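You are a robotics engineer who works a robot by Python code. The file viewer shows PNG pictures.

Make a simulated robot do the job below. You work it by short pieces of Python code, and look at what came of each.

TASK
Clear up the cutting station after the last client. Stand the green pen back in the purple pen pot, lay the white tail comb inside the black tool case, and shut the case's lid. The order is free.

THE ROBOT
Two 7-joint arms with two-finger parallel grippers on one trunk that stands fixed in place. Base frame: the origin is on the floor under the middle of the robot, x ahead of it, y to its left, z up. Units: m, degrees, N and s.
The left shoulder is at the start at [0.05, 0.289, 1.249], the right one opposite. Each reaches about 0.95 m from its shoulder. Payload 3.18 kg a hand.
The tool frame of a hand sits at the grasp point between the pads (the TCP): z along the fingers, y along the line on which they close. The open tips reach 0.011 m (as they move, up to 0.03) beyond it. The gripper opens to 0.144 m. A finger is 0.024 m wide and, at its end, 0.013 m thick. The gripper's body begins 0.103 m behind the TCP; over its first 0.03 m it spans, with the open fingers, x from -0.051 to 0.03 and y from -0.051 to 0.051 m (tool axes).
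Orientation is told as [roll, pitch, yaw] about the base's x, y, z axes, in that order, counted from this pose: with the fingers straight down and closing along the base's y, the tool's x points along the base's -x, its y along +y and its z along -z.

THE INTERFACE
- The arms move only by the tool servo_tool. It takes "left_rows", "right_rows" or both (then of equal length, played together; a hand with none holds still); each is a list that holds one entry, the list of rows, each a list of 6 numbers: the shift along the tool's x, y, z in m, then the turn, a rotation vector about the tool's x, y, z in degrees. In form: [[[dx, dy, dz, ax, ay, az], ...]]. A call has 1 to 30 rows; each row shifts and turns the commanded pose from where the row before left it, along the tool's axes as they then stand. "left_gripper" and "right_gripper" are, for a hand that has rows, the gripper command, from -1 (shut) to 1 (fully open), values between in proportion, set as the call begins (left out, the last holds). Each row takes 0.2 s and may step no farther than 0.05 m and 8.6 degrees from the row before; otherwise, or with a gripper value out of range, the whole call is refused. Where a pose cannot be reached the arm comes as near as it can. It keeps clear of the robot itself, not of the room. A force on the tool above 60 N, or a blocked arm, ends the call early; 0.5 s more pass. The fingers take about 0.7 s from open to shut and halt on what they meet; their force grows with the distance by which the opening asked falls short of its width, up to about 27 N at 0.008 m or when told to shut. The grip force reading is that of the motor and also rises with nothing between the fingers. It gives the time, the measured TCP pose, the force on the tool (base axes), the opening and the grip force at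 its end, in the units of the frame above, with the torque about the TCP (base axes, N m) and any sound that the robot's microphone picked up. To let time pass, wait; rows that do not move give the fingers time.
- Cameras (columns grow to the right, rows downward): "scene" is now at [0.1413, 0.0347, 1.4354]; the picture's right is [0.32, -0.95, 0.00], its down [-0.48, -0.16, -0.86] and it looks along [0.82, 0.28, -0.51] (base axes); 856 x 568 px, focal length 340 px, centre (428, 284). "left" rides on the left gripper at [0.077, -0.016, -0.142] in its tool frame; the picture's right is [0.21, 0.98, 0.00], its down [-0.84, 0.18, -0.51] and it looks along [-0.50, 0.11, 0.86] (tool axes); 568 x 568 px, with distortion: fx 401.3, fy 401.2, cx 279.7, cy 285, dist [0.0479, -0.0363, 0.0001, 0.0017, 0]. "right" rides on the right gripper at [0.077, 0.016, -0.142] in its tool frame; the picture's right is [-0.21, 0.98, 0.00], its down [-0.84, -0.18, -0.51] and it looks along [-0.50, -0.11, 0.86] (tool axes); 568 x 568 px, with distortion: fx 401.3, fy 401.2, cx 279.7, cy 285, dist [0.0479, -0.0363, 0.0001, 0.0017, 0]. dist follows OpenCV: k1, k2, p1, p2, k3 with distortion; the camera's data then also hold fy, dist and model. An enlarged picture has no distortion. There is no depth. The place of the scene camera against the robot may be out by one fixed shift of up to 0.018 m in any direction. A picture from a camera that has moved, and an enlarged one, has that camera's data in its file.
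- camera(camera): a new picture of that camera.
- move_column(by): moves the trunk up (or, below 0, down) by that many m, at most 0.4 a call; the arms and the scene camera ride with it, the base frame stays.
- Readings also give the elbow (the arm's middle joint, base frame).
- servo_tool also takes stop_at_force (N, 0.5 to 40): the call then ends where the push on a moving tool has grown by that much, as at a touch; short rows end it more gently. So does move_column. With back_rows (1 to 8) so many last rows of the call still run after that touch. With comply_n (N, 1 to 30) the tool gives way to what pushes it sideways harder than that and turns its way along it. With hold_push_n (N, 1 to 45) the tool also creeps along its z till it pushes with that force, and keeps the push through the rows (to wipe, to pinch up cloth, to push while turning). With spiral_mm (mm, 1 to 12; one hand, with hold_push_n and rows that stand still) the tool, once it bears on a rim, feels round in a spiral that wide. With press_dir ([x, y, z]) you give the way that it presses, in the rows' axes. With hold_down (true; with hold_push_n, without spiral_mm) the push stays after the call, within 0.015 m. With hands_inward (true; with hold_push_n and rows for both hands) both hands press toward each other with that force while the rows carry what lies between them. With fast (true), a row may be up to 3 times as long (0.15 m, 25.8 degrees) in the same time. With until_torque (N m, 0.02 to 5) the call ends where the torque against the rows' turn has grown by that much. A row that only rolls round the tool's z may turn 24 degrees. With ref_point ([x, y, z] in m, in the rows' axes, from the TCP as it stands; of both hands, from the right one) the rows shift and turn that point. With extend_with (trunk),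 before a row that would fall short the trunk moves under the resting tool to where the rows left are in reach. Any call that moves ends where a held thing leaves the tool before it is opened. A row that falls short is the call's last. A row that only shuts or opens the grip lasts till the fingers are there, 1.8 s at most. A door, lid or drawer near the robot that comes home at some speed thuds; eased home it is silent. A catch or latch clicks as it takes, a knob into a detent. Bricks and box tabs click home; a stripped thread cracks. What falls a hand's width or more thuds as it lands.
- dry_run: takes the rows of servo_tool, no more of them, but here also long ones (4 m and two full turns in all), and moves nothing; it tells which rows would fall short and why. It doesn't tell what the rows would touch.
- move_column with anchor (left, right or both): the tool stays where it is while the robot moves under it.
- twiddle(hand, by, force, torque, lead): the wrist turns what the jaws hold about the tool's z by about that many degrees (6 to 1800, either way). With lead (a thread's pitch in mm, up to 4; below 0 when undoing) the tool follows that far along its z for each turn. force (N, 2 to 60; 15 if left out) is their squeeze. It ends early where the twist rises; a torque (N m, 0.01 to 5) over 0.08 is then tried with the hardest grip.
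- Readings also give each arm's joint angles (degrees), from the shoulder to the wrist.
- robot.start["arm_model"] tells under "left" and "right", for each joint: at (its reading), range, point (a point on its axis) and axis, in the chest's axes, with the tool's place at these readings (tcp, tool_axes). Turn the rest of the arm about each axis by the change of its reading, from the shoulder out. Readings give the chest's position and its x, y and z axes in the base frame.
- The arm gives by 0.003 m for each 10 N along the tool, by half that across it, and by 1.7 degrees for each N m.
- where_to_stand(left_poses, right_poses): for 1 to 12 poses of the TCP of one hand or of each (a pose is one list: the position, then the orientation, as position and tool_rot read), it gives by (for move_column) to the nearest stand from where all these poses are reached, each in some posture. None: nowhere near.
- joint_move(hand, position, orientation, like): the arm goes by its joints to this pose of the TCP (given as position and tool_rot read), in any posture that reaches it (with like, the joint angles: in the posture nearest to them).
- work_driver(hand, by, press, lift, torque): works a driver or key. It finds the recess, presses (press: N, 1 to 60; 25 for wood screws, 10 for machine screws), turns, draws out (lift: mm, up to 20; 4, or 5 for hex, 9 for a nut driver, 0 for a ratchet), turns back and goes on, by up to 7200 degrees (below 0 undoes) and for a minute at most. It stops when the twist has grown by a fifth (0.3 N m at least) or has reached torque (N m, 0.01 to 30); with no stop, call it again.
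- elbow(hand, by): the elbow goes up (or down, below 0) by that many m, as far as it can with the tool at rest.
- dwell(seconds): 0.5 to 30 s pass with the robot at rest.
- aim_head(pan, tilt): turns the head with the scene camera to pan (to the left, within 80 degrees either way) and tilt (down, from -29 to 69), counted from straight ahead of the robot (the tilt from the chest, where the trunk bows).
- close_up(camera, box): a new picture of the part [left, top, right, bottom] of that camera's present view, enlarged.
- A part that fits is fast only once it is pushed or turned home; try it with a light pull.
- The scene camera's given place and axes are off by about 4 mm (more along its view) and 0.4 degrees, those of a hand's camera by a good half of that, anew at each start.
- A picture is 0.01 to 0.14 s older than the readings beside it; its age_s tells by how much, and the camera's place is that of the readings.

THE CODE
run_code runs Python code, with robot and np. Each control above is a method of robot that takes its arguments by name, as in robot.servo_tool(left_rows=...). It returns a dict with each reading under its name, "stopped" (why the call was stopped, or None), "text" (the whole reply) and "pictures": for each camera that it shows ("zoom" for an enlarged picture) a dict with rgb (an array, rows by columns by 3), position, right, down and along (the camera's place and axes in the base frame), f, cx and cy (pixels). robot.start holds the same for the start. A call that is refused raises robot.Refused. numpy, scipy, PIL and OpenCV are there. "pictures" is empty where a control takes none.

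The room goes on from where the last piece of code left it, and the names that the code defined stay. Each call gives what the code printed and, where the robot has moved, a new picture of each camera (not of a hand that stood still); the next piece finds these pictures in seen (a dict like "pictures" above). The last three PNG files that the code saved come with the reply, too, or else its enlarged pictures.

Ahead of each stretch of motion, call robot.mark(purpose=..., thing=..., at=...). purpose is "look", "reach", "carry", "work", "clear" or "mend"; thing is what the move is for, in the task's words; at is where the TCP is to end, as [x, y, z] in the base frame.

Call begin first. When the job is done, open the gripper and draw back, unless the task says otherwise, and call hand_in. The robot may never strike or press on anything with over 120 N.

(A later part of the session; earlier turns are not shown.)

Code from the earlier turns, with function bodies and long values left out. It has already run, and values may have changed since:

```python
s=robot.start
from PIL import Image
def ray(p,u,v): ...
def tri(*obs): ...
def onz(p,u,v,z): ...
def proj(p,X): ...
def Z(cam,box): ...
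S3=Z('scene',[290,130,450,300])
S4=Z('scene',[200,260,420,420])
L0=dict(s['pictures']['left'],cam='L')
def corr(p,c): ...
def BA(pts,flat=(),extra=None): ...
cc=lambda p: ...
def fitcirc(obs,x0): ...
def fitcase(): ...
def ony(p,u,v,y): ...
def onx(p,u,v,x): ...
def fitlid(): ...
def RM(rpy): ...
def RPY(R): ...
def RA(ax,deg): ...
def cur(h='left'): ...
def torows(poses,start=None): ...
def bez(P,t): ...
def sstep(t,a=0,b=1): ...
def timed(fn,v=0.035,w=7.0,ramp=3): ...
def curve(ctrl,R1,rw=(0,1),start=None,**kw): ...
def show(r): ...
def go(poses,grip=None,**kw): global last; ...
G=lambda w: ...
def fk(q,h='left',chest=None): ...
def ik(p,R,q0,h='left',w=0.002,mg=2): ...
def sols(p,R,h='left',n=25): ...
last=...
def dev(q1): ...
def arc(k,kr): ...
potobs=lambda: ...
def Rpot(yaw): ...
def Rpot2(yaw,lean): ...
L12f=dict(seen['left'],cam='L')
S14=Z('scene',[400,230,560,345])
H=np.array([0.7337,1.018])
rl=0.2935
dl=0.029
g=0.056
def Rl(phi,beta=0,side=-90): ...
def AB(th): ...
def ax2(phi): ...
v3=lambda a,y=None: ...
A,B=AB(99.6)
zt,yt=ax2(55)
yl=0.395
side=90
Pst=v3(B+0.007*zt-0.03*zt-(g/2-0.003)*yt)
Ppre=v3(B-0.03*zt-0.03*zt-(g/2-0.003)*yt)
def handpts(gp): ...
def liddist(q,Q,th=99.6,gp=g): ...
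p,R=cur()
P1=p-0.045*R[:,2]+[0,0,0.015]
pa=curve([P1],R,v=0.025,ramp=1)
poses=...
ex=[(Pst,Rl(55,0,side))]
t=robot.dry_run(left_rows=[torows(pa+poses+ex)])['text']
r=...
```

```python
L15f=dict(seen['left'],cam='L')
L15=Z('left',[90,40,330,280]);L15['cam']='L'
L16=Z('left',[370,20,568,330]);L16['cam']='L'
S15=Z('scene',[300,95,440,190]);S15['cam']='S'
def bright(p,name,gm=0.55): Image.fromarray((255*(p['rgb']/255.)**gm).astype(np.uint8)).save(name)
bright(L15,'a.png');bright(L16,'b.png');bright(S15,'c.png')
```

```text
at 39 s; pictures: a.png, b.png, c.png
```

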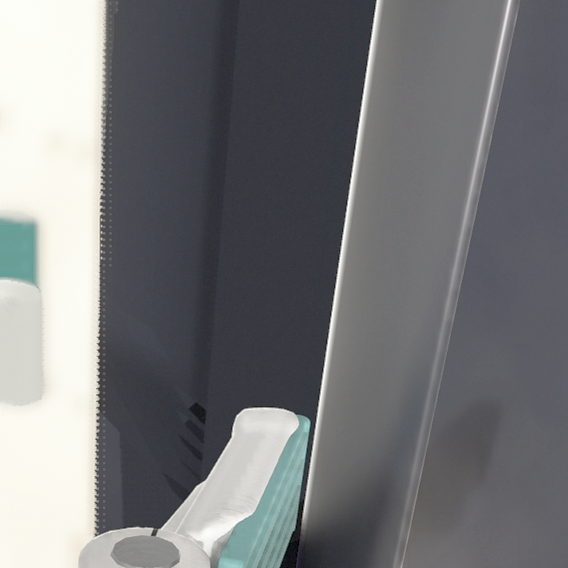

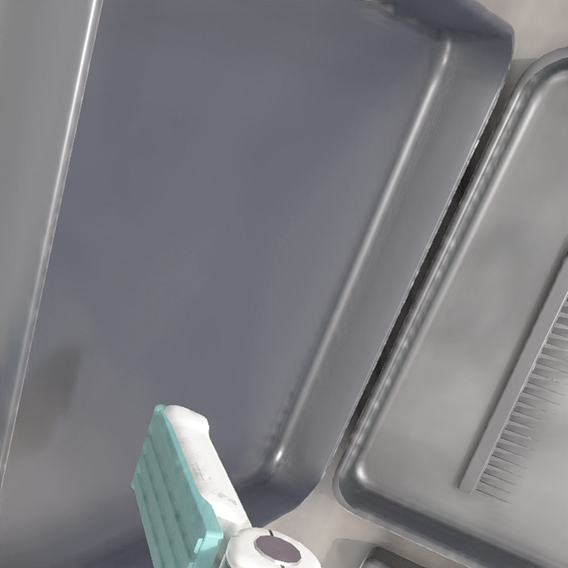

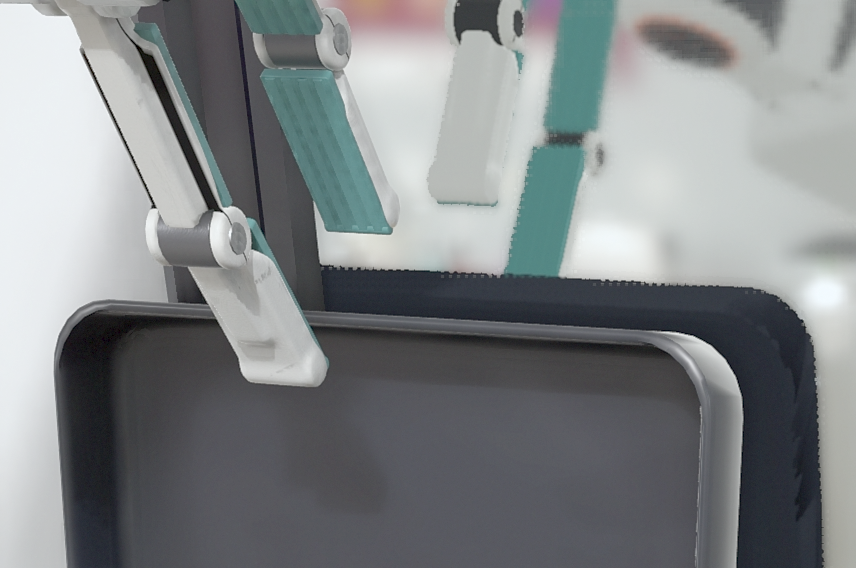

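```python
def line2(*obs):
    A_=np.zeros((2,2));b_=np.zeros(2)
    for p_,u,v in obs:
        o,d=ray(cc(p_),u,v);o=o[[0,2]];d=d[[0,2]]/np.linalg.norm(d[[0,2]]);M=np.eye(2)-np.outer(d,d);A_+=M;b_+=M@o
    return np.linalg.solve(A_,b_).round(4)
Ain=line2((L15,519,0),(L15,404,565),(S15,400,328),(S15,600,339));print('rim inner',Ain)
Aout=line2((L15,510,0),(L15,398,565),(S15,400,319),(S15,600,330));print('rim outer',Aout)
print('back edge',[onz(cc(L15),u,v,Aout[1]-0.005) for u,v in [(375,0),(338,280),(300,565)]])
print('mirror of top rim',[onz(cc(L15),u,v,Aout[1]) for u,v in [(104,10),(96,520)]],'mirror of back edge',[onz(cc(L15),u,v,Aout[1]-0.005) for u,v in [(238,10),(208,400)]])
print('finger',tri((cc(S15),397,215),(cc(L15),235,410)),'mirror finger',tri((cc(S15),498,190),(cc(L15),40,290)))
print('pad tip',tri((cc(S15),392,234),(cc(L15),310,420)))
p,R=cur();print('model pad tip',p+R@[0.012,-0.028,0.03])
print('lid bottom',line2((L16,500,92),(L16,340,450),(S3,290,492),(S3,520,534)),'base rear',line2((L16,510,95),(L16,345,455),(S4,500,70),(S4,740,113)))
```

```text
rim inner [0.7859 1.3046]
rim outer [0.7858 1.3074]
back edge [array([0.8183, 0.3133, 1.3024]), array([0.8174, 0.3652, 1.3024]), array([0.8163, 0.4359, 1.3024])]
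mirror of top rim [array([0.888 , 0.3273, 1.3074]), array([0.887 , 0.4546, 1.3074])] mirror of back edge [array([0.853 , 0.3208, 1.3024]), array([0.8523, 0.4058, 1.3024])]
finger (array([0.81 , 0.388, 1.336]), [0.0025, 0.0025]) mirror finger (array([0.867 , 0.3801, 1.3385]), [0.0004, 0.0004])
pad tip (array([0.7953, 0.3838, 1.3319]), [0.0013, 0.0013])
model pad tip [0.79588313 0.38316169 1.33052197]
lid bottom [0.7354 1.0213] base rear [0.7316 1.0183]
at 39 s; pictures: none, as the robot has not moved
```

```python
H=np.array([0.733,1.0185]);dl=0.0315
th0=np.degrees(np.arctan2(1.3074-H[1],-(0.786-H[0])));rl=np.hypot(1.3074-H[1],0.786-H[0]);A,B=AB(th0);print(th0,rl,A,B)
phi0=57;zt,yt=ax2(phi0)
T=B+0.007*zt+0.001*yt;print('tip',T,'outer',T+0.013*yt)
Pst=v3(T-0.0295*zt-g/2*yt)
robot.mark(purpose='reach',thing="black tool case's lid",at=list(map(float,Pst)))
poses=curve([Pst-v3(0.018*zt,0),Pst],Rl(phi0,0,side),rw=(0,0.7),v=0.005,ramp=1)
t=robot.dry_run(left_rows=[torows(poses)])['text'];print(t)
if t.startswith('every'):r=go(poses,stop_at_force=3)
L17=Z('left',[110,130,390,410]);L17['cam']='L';bright(L17,'a.png',.7)
S17=Z('scene',[300,105,440,200]);S17['cam']='S';bright(S17,'b.png',.7)
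```

```text
100.39557328884277 0.2937213134929094 [0.786  1.3074] [0.81698294 1.30171604]
tip [0.82163408 1.29638999] outer [0.8325368  1.30347029]
every row is in reach
stopped stopped in row 10 (left hand): the force on the tool changed by as much as was asked; the commanded pose now lies on the row's line, as far along as the tool got
clock 41.2
left_position [0.7804, 0.395, 1.3098]
left_tool_rot [-33.5, 0.2, 90.0]
left_ft_force [-0.1, -0.4, 0.4]
left_torque [0.0, 0.01, -0.03]
left_opening 0.0565
left_grip_force 0.1
left_joint angles [117.5, 33.5, -96.9, 50.6, -115.6, 94.3, -101.2]
left_elbow [0.3384, 0.4629, 1.3908]
chest position [0.029, -0.0006, 1.2488]
  * left joints allow a turn about the tool's z of [70.0, -290.0]
  * stopped in row 10 (left hand) the force on the tool changed by as much as was asked; the commanded pose now lies on the row's line, as far along as the tool got
at 41 s; pictures: scene, left, a.png, b.png
```

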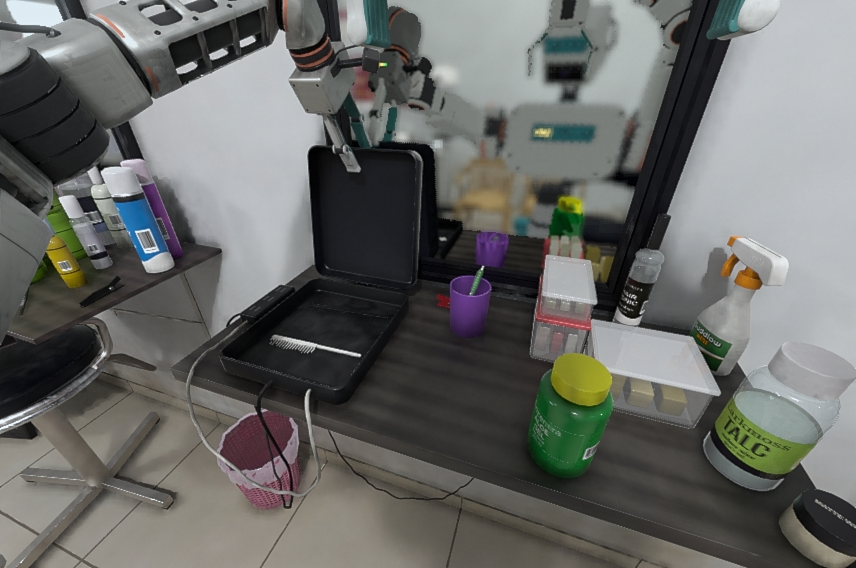

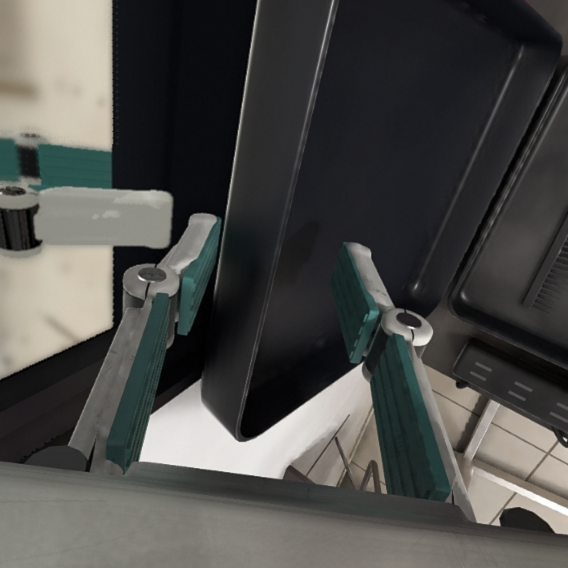

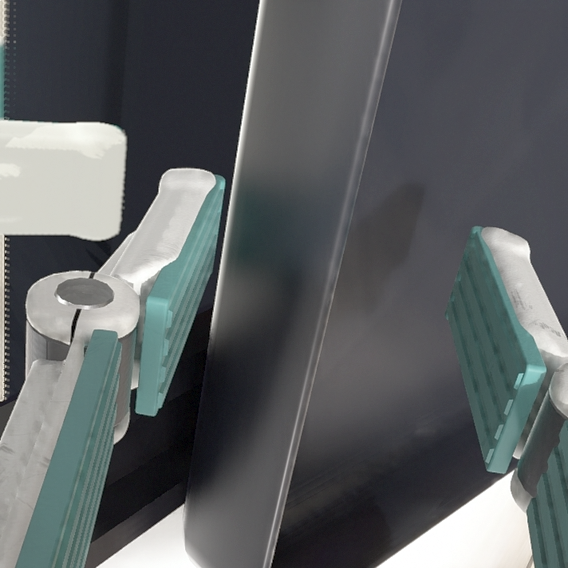

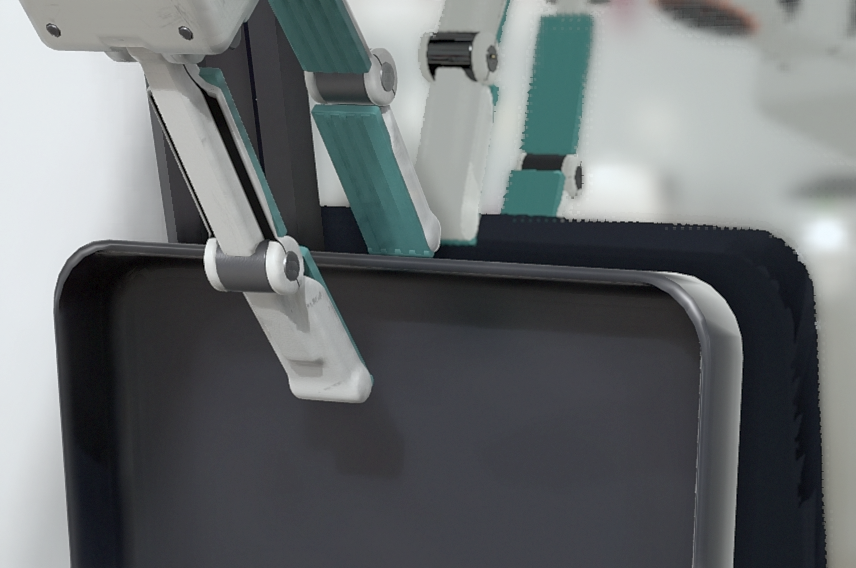

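```python
L18=Z('left',[140,170,260,290]);L18['cam']='L';bright(L18,'a.png',.6)
S18=Z('scene',[345,130,405,170]);S18['cam']='S';bright(S18,'b.png',.6)
L19=Z('left',[170,340,290,460]);L19['cam']='L';bright(L19,'c.png',.5)
p,R=cur()
for nm,v in (('inner',[0.012,-0.028,0.03]),('outer',[0.012,-0.041,0.03])):
    W=p+R@v;print(nm,W.round(4),proj(cc(L18),W).round(),proj(cc(S18),W).round())
W=p+R@[0.012,-0.041,0.03]
for xm in (0.832,0.834,0.836,0.838,0.84):
    M=W.copy();M[0]=2*xm-W[0];print(xm,proj(cc(L18),M).round(),proj(cc(S18),M).round())
t=np.radians(th0)
for D in (0,0.03,0.035,0.04):
    q=A+D*np.array([np.sin(t),np.cos(t)]);print(D,proj(cc(L18),v3(q,0.383)).round(),proj(cc(L19),v3(q,0.495)).round())
```

```text
inner [0.8203 0.383  1.3003] [397. 223.] [388. 273.]
outer [0.8311 0.383  1.3075] [262. 196.] [417. 210.]
0.832 [248. 190.] [423. 208.]
0.834 [218. 175.] [435. 204.]
0.836 [189. 161.] [447. 200.]
0.838 [159. 146.] [459. 196.]
0.84 [131. 133.] [471. 192.]
0 [646. 382.] [305. 443.]
0.03 [423. 245.] [148. 280.]
0.035 [390. 224.] [124. 255.]
0.04 [358. 204.] [100. 231.]
at 41 s; pictures: a.png, b.png, c.png
```

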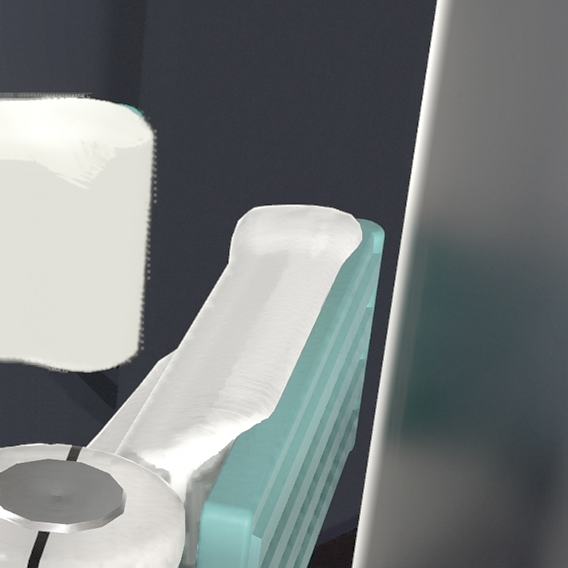

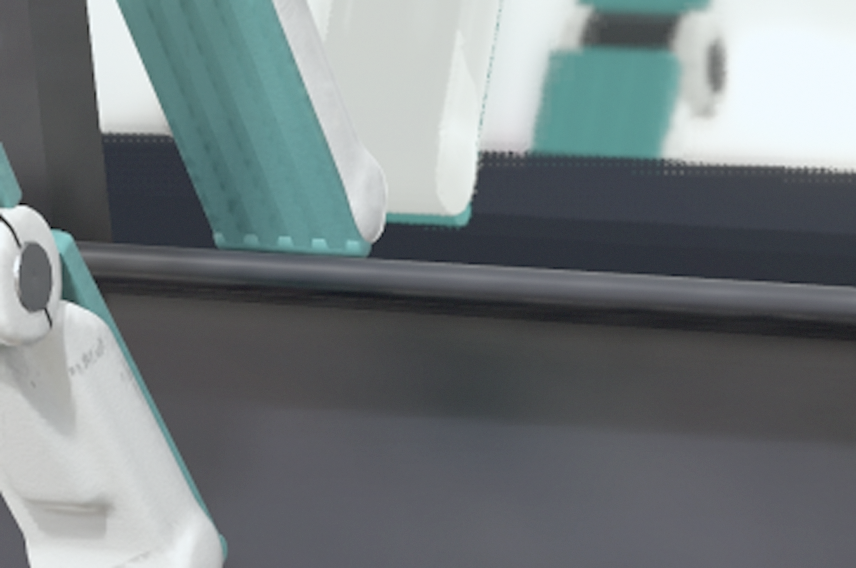

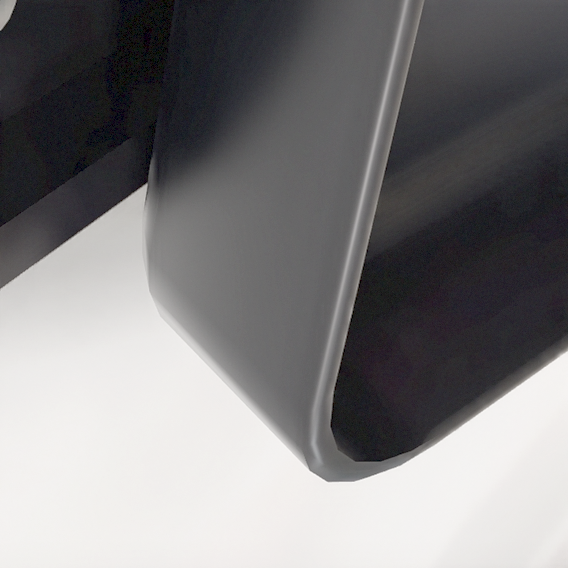

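```python
p,R=cur()
tipI=np.array([0,-0.028,0.03]);W=(p+R@tipI)[[0,2]]-H
r0=np.linalg.norm(W);a0=np.arctan2(W[1],-W[0]);print(r0,np.degrees(a0))
poses=[]
for da,dr in [(0.05,0.0015),(0.25,0.0026),(0.8,0.003),(1.8,0.003),(3.3,0.003),(5.2,0.003),(7.2,0.003),(9.2,0.003),(11,0.003),(12,0.003)]:
    a=a0-np.radians(da);poses.append((v3(H+(r0-dr)*np.array([-np.cos(a),np.sin(a)]))-R@tipI,R))
robot.mark(purpose='work',thing="black tool case's lid",at=[0.44,yl,1.06])
r=go(poses,stop_at_force=20)
L20=Z('left',[110,130,390,410]);L20['cam']='L';bright(L20,'a.png',.7)
S20=Z('scene',[280,105,440,215]);S20['cam']='S';bright(S20,'b.png',.7)
```

```text
0.2949553176239413 107.21753961025823
stopped None
clock 44.7
left_position [0.7206, 0.3947, 1.3223]
left_tool_rot [-34.0, 0.3, 89.9]
left_ft_force [2.0, -0.5, 6.1]
left_torque [0.03, -0.21, 0.02]
left_opening 0.0565
left_grip_force 2.9
left_joint angles [122.1, 43.6, -97.4, 70.2, -117.8, 97.4, -93.1]
left_elbow [0.2918, 0.519, 1.3969]
chest position [0.0289, -0.0009, 1.2489]
  * left joints allow a turn about the tool's z of [80.0, -280.0]
at 45 s; pictures: scene, left, a.png, b.png
```

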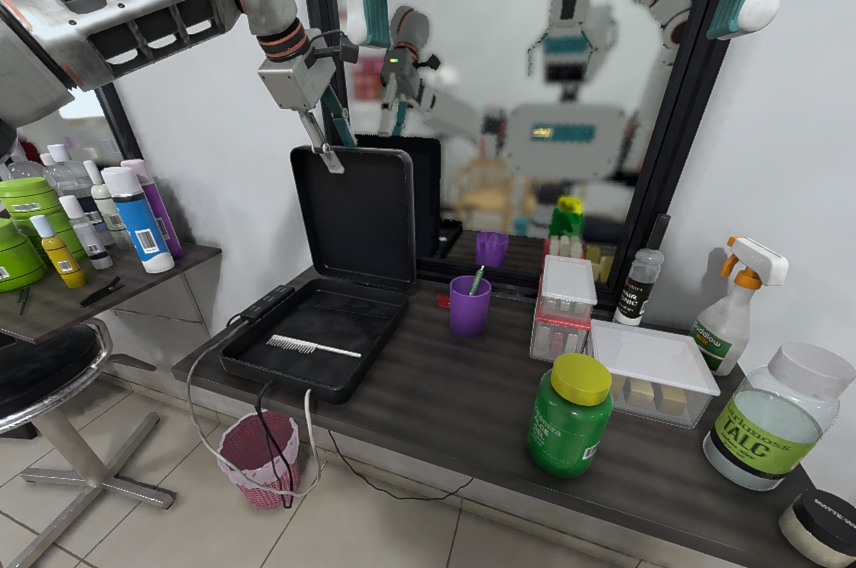

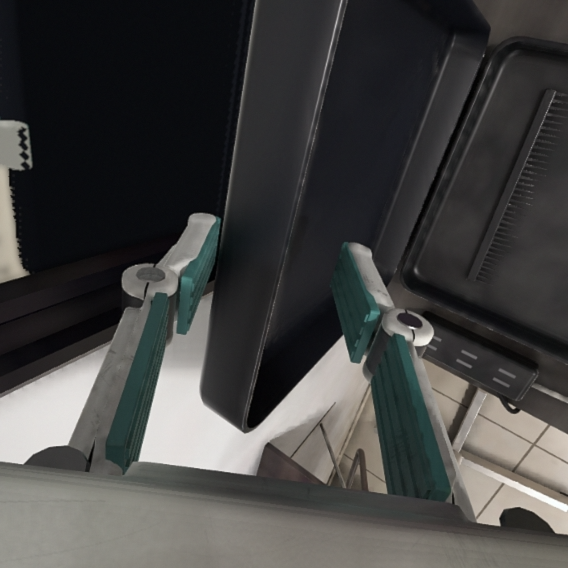

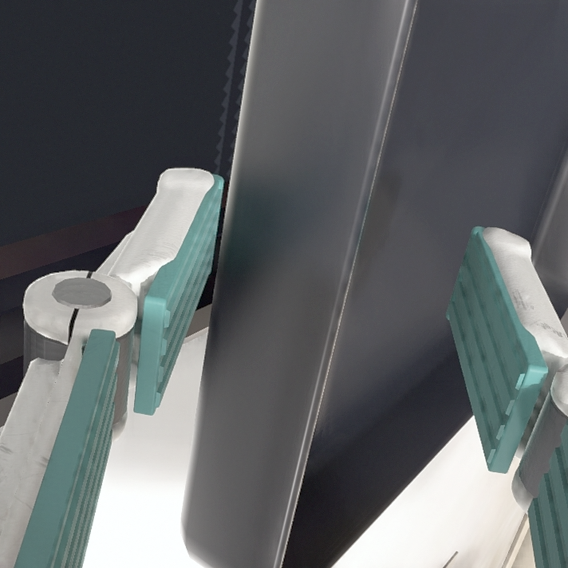

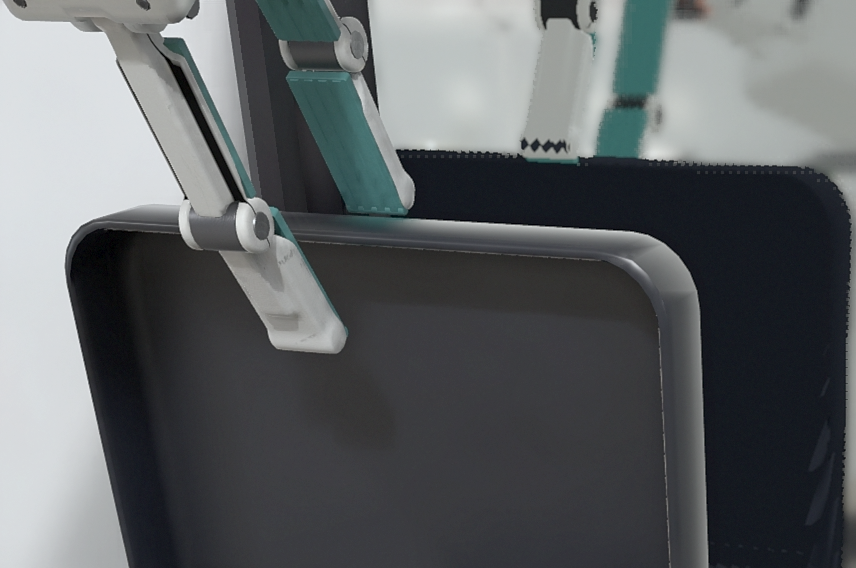

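```python
p,R=cur()
W=(p+R@tipI)[[0,2]]-H
r1=np.linalg.norm(W);a1=np.arctan2(W[1],-W[0]);print(r1,np.degrees(a1))
print('rim now',line2((L20,410,0),(L20,280,565),(S20,400,244),(S20,580,256)))
poses=[]
for da,dr in [(1,0),(3,0),(5.5,0),(8,0),(10.5,0),(12.5,0),(13.5,0),(13.5,0),(13.5,0)]:
    a=a1-np.radians(da);poses.append((v3(H+(r1-dr)*np.array([-np.cos(a),np.sin(a)]),p[1])-R@tipI*[1,0,1],R))
r=go(poses)
L21=Z('left',[110,130,390,410]);L21['cam']='L';bright(L21,'a.png',.7)
S21=Z('scene',[250,105,430,225]);S21['cam']='S';bright(S21,'b.png',.7)
```

```text
0.2958754524300451 95.3502759813322
rim now [0.7268 1.3099]
stopped None
clock 46.5
left_position [0.6496, 0.3958, 1.3195]
left_tool_rot [-33.8, 0.1, 90.0]
left_ft_force [-0.3, 0.3, 3.4]
left_torque [0.01, -0.13, 0.0]
left_opening 0.0563
left_grip_force 1.2
left_joint angles [126.5, 52.8, -97.6, 87.6, -119.7, 101.8, -87.0]
left_elbow [0.2483, 0.5594, 1.3907]
chest position [0.0289, -0.0006, 1.2489]
  * left_mean force [-0.58, -0.39, 2.88]
  * right_mean force [0.4, -0.11, -0.24]
  * left joints allow a turn about the tool's z of [90.0, -280.0]
at 47 s; pictures: scene, left, a.png, b.png
```

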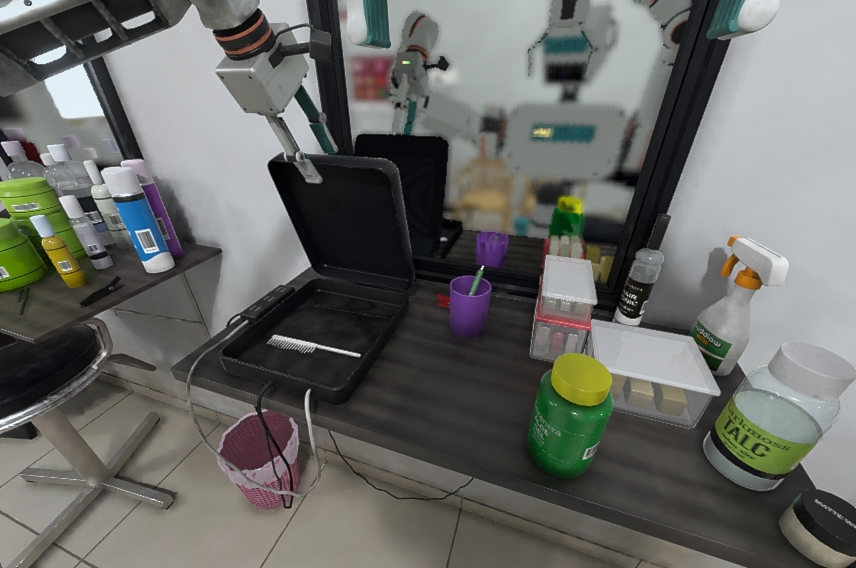

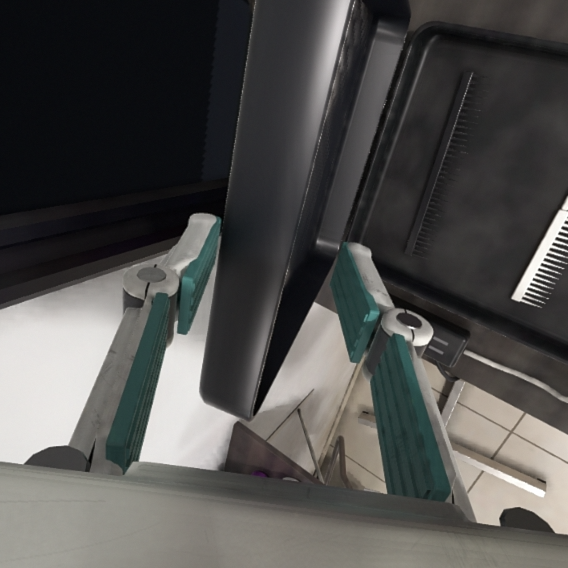

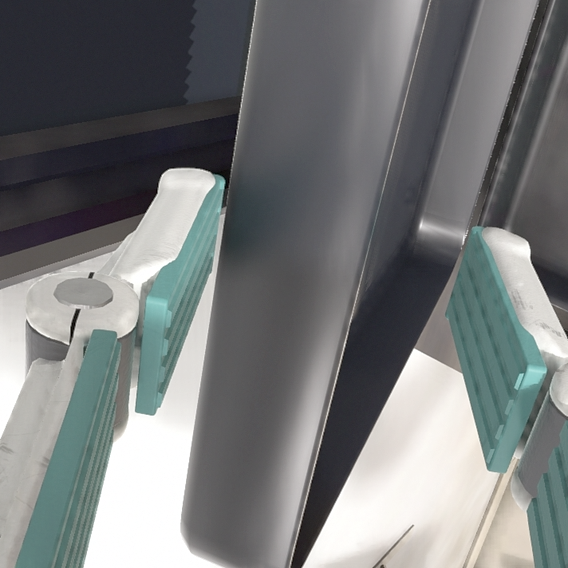

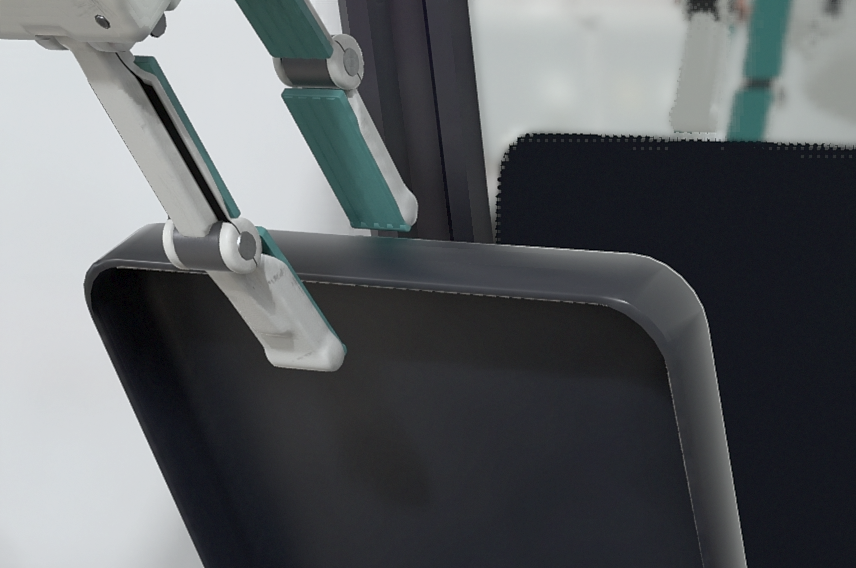

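```python
p,R=cur()
An=line2((L21,428,0),(L21,290,565),(S21,400,288),(S21,580,300));print('rim now',An,np.degrees(np.arctan2(An[1]-H[1],H[0]-An[0])),np.linalg.norm(An-H))
t=np.radians(75);u3=np.array([-np.cos(t),0,np.sin(t)]);n3=np.array([np.sin(t),0,np.cos(t)]);z3=R[:,2]*[1,0,1]
off=[0.003*u3,0.0035*u3+0.005*n3,0.002*u3+0.010*n3,0.011*n3+0.006*z3,0.010*n3+0.014*z3,0.008*n3+0.018*z3,0.008*n3+0.018*z3,0.008*n3+0.018*z3]
r=go([(p+o,R) for o in off],stop_at_force=10)
L22=Z('left',[110,130,390,410]);L22['cam']='L';bright(L22,'a.png',.7)
S22=Z('scene',[250,105,430,225]);S22['cam']='S';bright(S22,'b.png',.7)
```

```text
rim now [0.6567 1.2996] 74.8138915369982 0.2912711794874324
stopped None
clock 48.5
left_position [0.6689, 0.3945, 1.3053]
left_tool_rot [-33.4, 0.2, 90.0]
left_ft_force [-0.9, 0.3, 0.5]
left_torque [0.04, 0.03, 0.03]
left_opening 0.0561
left_grip_force 0.1
left_joint angles [124.1, 51.5, -97.6, 85.1, -119.5, 99.7, -87.1]
left_elbow [0.26, 0.5534, 1.388]
chest position [0.0292, -0.0005, 1.2488]
  * left_mean force [-0.27, -0.48, -0.26]
  * right_mean force [0.41, 0.26, 0.62]
  * left joints allow a turn about the tool's z of [90.0, -280.0]
at 49 s; pictures: scene, left, a.png, b.png
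```

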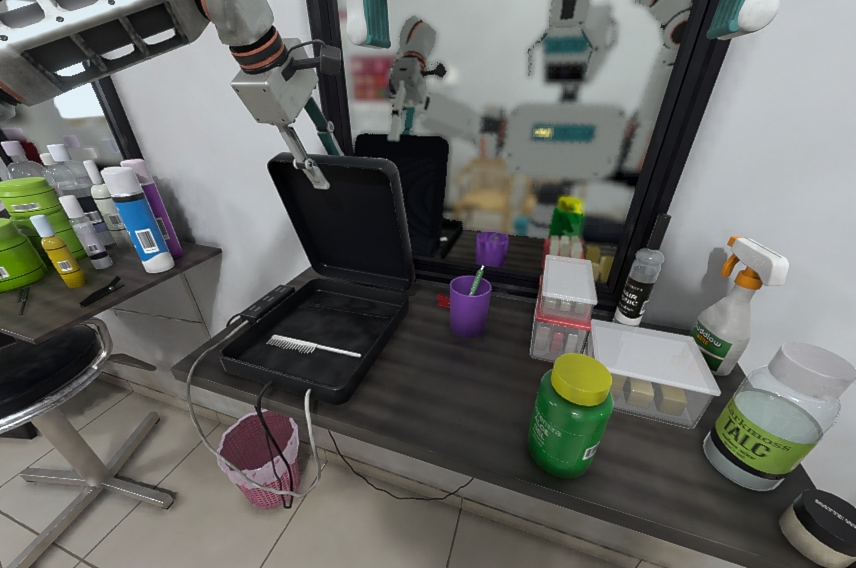

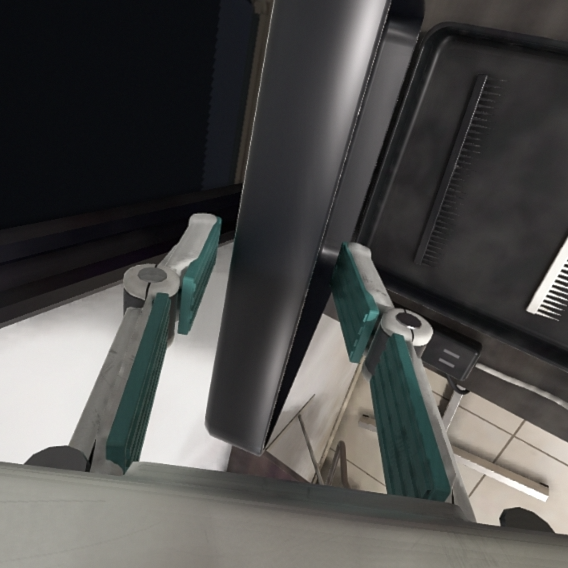

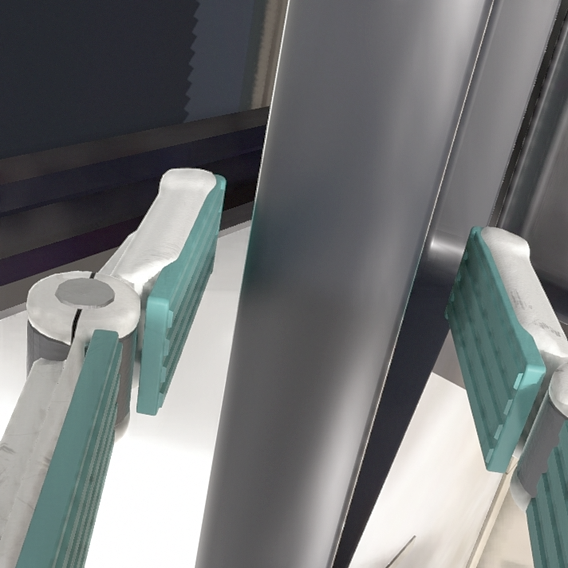

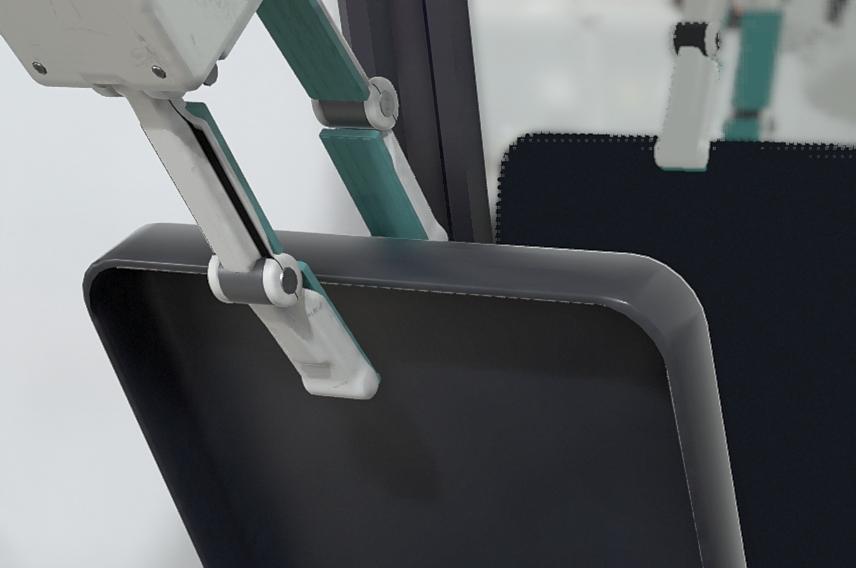

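```python
p,R=cur();rl=0.2935;g=0.068
def lidpose(th,phi,beta,dep,lat):
    a,_=AB(th);z_,y_=ax2(phi);return v3(a-dep*z_-lat*y_),Rl(phi,beta,side)
z_,y_=ax2(56.6);d_=AB(74.8)[0]-p[[0,2]];dep0,lat0=d_@z_,d_@y_;print(dep0,lat0)
mix=lambda a,b,t:a+(b-a)*t
poses=timed(lambda t:lidpose(mix(74.8,9,t),mix(56.6,48,t),mix(0,27,t),mix(dep0,0.013,t),mix(lat0,-0.033,t)),v=0.022,ramp=3)
q,Q=poses[-1]
t=robot.dry_run(left_rows=[torows(poses+[(q+[-0.012,0,-0.03],Q),(q+[-0.03,0,-0.03],Q),(q+[-0.03,0.02,0.08],Q)])])['text'];print(len(poses),q,t)
if t.startswith('every'):
    robot.mark(purpose='work',thing="black tool case's lid",at=list(map(float,q+[-0.02,0,-0.028])))
    r=go(poses+[poses[-1]]*2,grip=G(g))
    L23=Z('left',[110,130,450,470]);L23['cam']='L';bright(L23,'a.png',.7)
    S23=Z('scene',[170,250,430,420]);S23['cam']='S';bright(S23,'b.png',.7)
```

```text
-0.004096614499092359 -0.012693829637852108
18 [0.45893855 0.395      1.09615571] every row is in reach
stopped None
clock 52.6
left_position [0.4566, 0.3968, 1.0962]
left_tool_rot [-45.0, 19.8, 71.2]
left_ft_force [0.1, 0.5, -1.1]
left_torque [0.04, 0.01, -0.01]
left_opening 0.0683
left_grip_force 0.2
left_joint angles [109.2, 102.9, -103.6, 132.4, -97.6, 56.9, -88.1]
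left_elbow [0.0019, 0.6474, 1.2221]
chest position [0.0297, 0.0002, 1.2493]
  * left_mean force [-0.07, -0.51, -0.85]
  * right_mean force [-0.34, 0.01, 0.13]
  * left joints allow a turn about the tool's z of [80.0, -260.0]
at 53 s; pictures: scene, left, a.png, b.png
```

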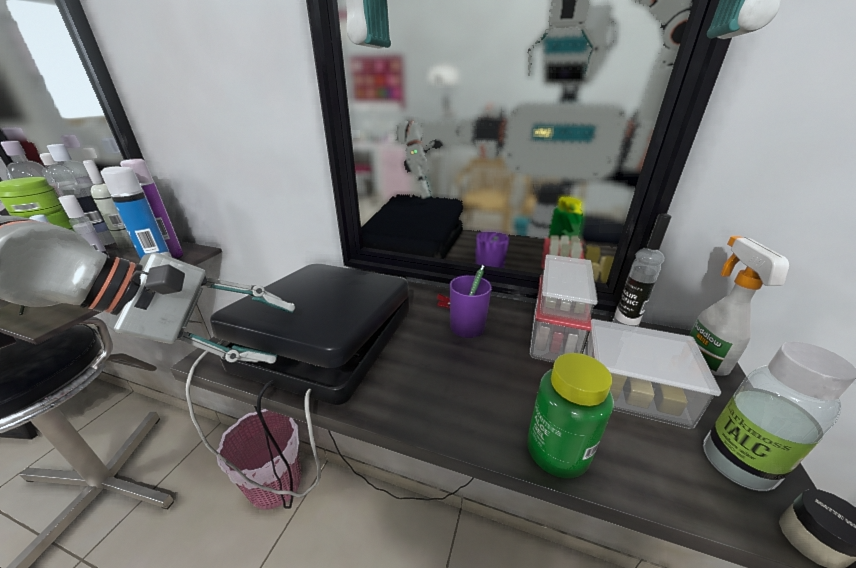

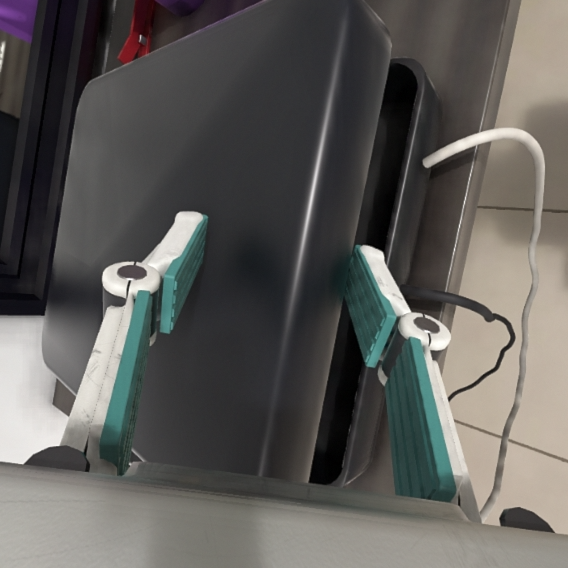

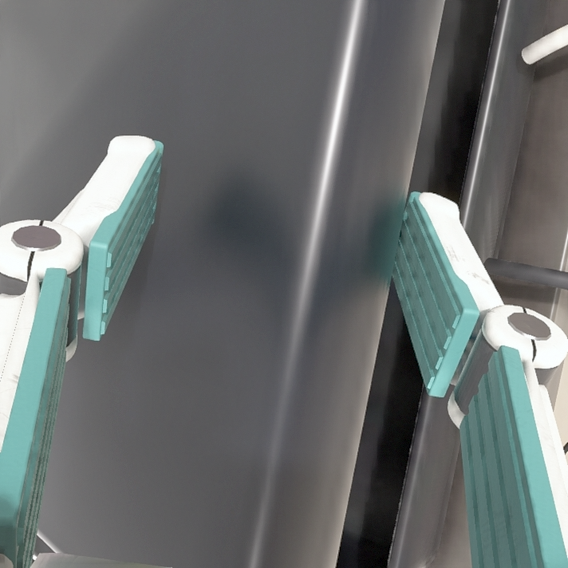

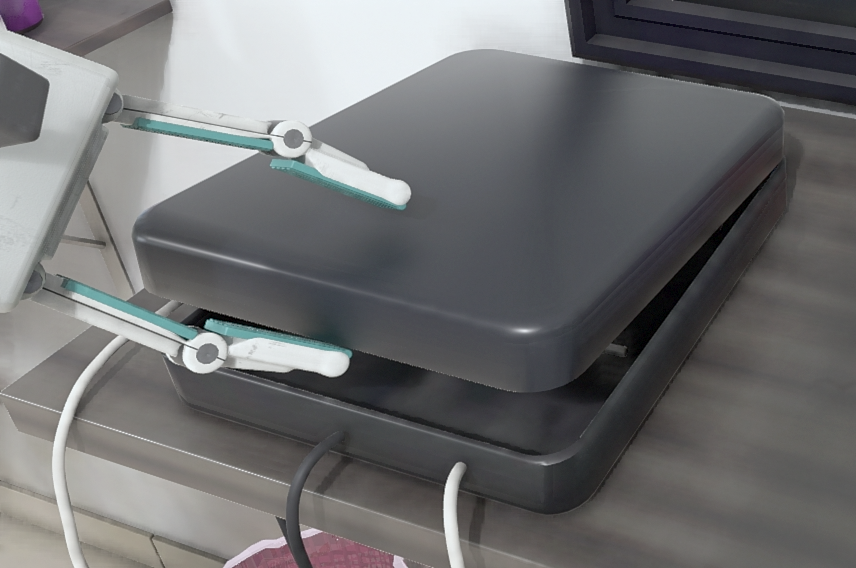

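```python
p,R=cur()
An=line2((L23,445,0),(L23,336,567),(S23,200,308),(S23,450,378));print('lid rim',An)
Cn=line2((L23,515,10),(L23,405,567),(S23,280,401),(S23,480,454));print('base rim',Cn)
for v in ([.012,.034,.029],[-.012,.034,.029],[.012,.047,.029],[-.012,.047,.029],[-.014,.058,-.015],[-.012,-.034,.029]):print(v,(p+R@v).round(4),proj(cc(S23),p+R@v).round(),proj(cc(L23),p+R@v).round())
```

```text
lid rim [0.4511 1.0491]
base rim [0.4469 1.0044]
[0.012, 0.034, 0.029] [0.4448 0.373  1.0584] [359. 350.] [415. 188.]
[-0.012, 0.034, 0.029] [0.452  0.3943 1.0502] [337. 343.] [390. 261.]
[0.012, 0.047, 0.029] [0.435  0.373  1.0497] [349. 378.] [459. 197.]
[-0.012, 0.047, 0.029] [0.4423 0.3944 1.0416] [327. 370.] [432. 268.]
[-0.014, 0.058, -0.015] [0.4087 0.4162 1.0628] [223. 373.] [507. 376.]
[-0.012, -0.034, 0.029] [0.5028 0.3943 1.0955] [387. 209.] [161. 218.]
at 53 s; pictures: none, as the robot has not moved
```

```python
p,R=cur();K=p+R@[-.012,.034,.029]
print('rims by known heights',onz(cc(L23),515,10,1.019),onz(cc(L23),405,567,1.019),onz(cc(S23),280,401,1.019))
way=[(0.4519,1.048),(0.4515,1.043),(0.451,1.038),(0.450,1.034),(0.4485,1.031),(0.4468,1.029),(0.445,1.0275),(0.443,1.0263),(0.441,1.0255),(0.439,1.0253),(0.436,1.0255),(0.432,1.027),(0.429,1.030)]
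poses=[(p+[x-K[0],0,z-K[2]],R) for x,z in way]
robot.mark(purpose='work',thing="black tool case's lid",at=list(map(float,poses[-1][0])))
r=go(poses,stop_at_force=6);print(r['text'][-400:])
L24=Z('left',[230,20,500,290]);L24['cam']='L';bright(L24,'a.png',.7)
S24=Z('scene',[170,250,430,420]);S24['cam']='S';bright(S24,'b.png',.7)
S25=Z('scene',[290,330,410,410]);S25['cam']='S';bright(S25,'c.png',.55)
```

```text
rims by known heights [0.4417 0.3091 1.019 ] [0.441  0.4937 1.019 ] [0.4347 0.4225 1.019 ]
stopped None
clock 55.7
left_position [0.4348, 0.3964, 1.0766]
left_tool_rot [-45.0, 19.7, 71.3]
left_ft_force [0.5, -0.2, 0.7]
left_torque [0.01, -0.01, 0.03]
left_opening 0.0683
left_grip_force 0.0
left_joint angles [106.4, 107.0, -104.4, 135.6, -98.4, 54.4, -88.9]
left_elbow [-0.0216, 0.6477, 1.2189]
chest position [0.0296, 0.0002, 1.2493]
  * left joints allow a turn about the tool's z of [80.0, -260.0]
  * heard thud
g: 0.1437
right_grip_force: 0.0
right_joint angles: [148.3, -1.8, -92.0, 63.3, -89.4, 142.0, -160.8]
right_elbow: [0.243, -0.2467, 1.5539]
left joints allow a turn about the tool's z of: [80.0, -260.0]
trunk travel left (down, up): [-0.328, 0.041]
chest position: [0.0296, 0.0002, 1.2493]
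chest axes: [[1.0, 0.0, -0.0008], [0.0, 1.0, 0.0], [0.0008, 0.0, 1.0]]
head pan, tilt: [18.9, 30.4]
heard: thud
at 56 s; pictures: scene, left, a.png, b.png, c.png
```

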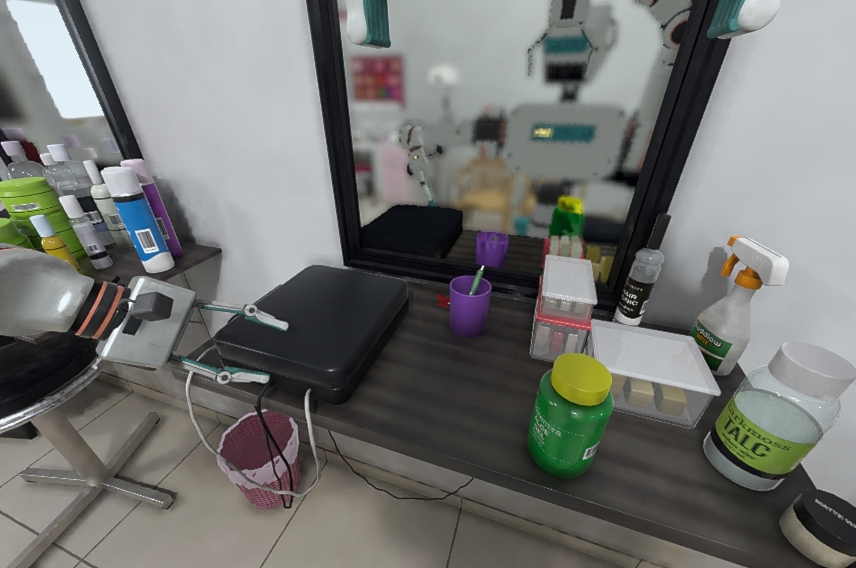

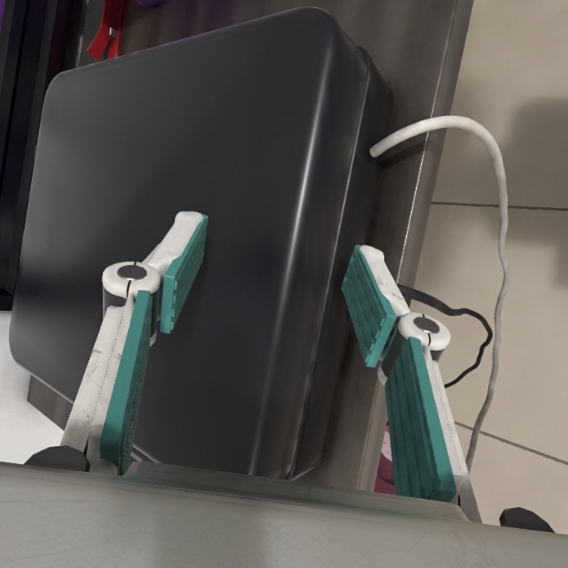

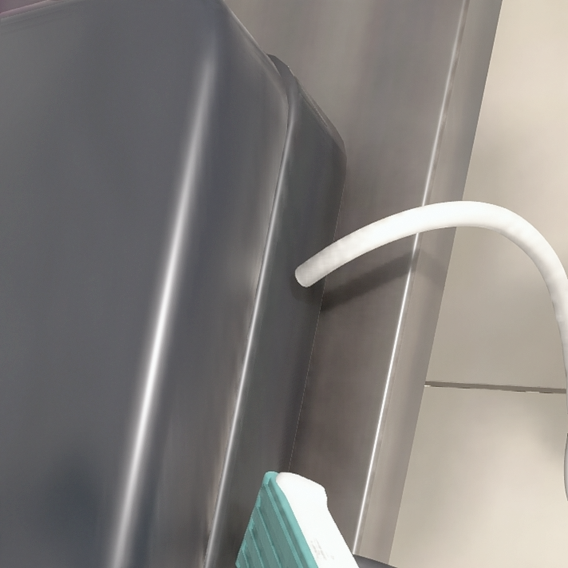

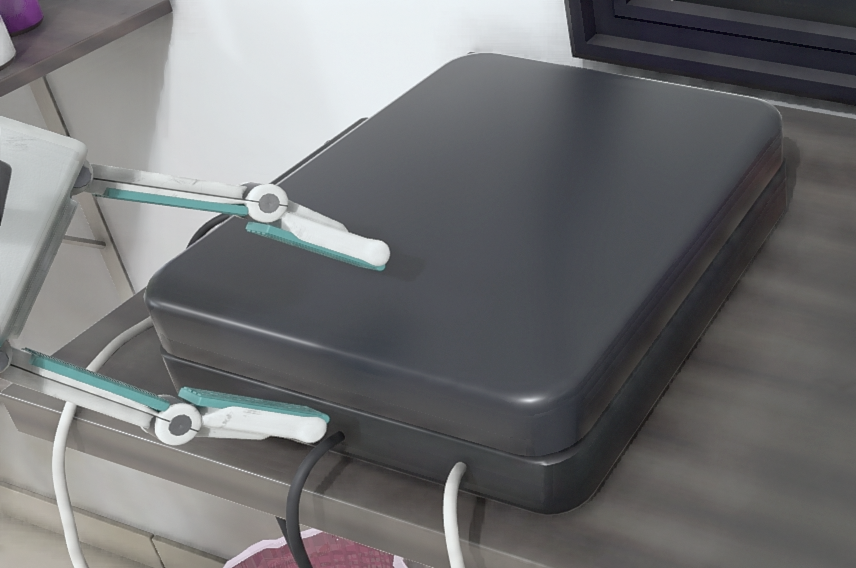

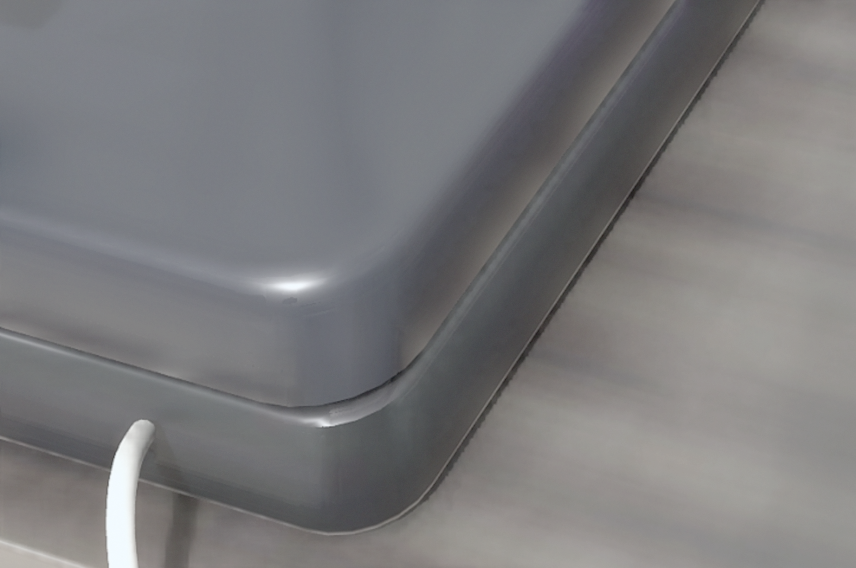

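```python
p,R=cur();Pf=p+[-0.02,0.06,0.15]
poses=curve([p+[-0.005,0.01,0.07],Pf],R,v=0.03,ramp=2)
t=robot.dry_run(left_rows=[torows(poses)])['text'];print(t)
if t.startswith('every'):
    robot.mark(purpose='clear',thing="black tool case's lid",at=list(map(float,Pf)))
    r=go(poses[:3]);r=go(poses[3:],grip=1)
S26=Z('scene',[190,230,530,430])
R26=Z('right',[300,270,470,440])
now=robot.camera(camera='scene')['pictures']['scene']['rgb']
Image.fromarray(np.clip(np.abs(now.astype(int)-s['pictures']['scene']['rgb'].astype(int))*3,0,255).astype(np.uint8)).save('diff.png')
Image.fromarray(S26['rgb']).save('b.png');Image.fromarray(R26['rgb']).save('c.png')
```

```text
every row is in reach
stopped None
clock 56.8
left_position [0.4299, 0.4102, 1.1288]
left_tool_rot [-45.0, 19.8, 71.3]
left_ft_force [-0.2, -0.4, 0.2]
left_torque [0.0, -0.01, -0.03]
left_opening 0.0683
left_grip_force 0.1
left_joint angles [110.2, 107.7, -96.6, 134.0, -94.2, 65.4, -92.9]
left_elbow [-0.0259, 0.6471, 1.2189]
chest position [0.0298, 0.0002, 1.2491]
  * left joints allow a turn about the tool's z of [80.0, -260.0]
stopped None
clock 58.3
left_position [0.4146, 0.4556, 1.2289]
left_tool_rot [-45.0, 19.7, 71.4]
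left_ft_force [-0.3, 0.3, -0.1]
left_torque [-0.05, 0.01, -0.04]
left_opening 0.144
left_grip_force 0.1
left_joint angles [114.7, 105.8, -82.4, 124.5, -89.9, 86.2, -102.4]
left_elbow [-0.0138, 0.6437, 1.224]
chest position [0.0297, 0.0002, 1.2498]
  * left joints allow a turn about the tool's z of [70.0, -270.0]
at 58 s; pictures: scene, left, diff.png, b.png, c.png
```

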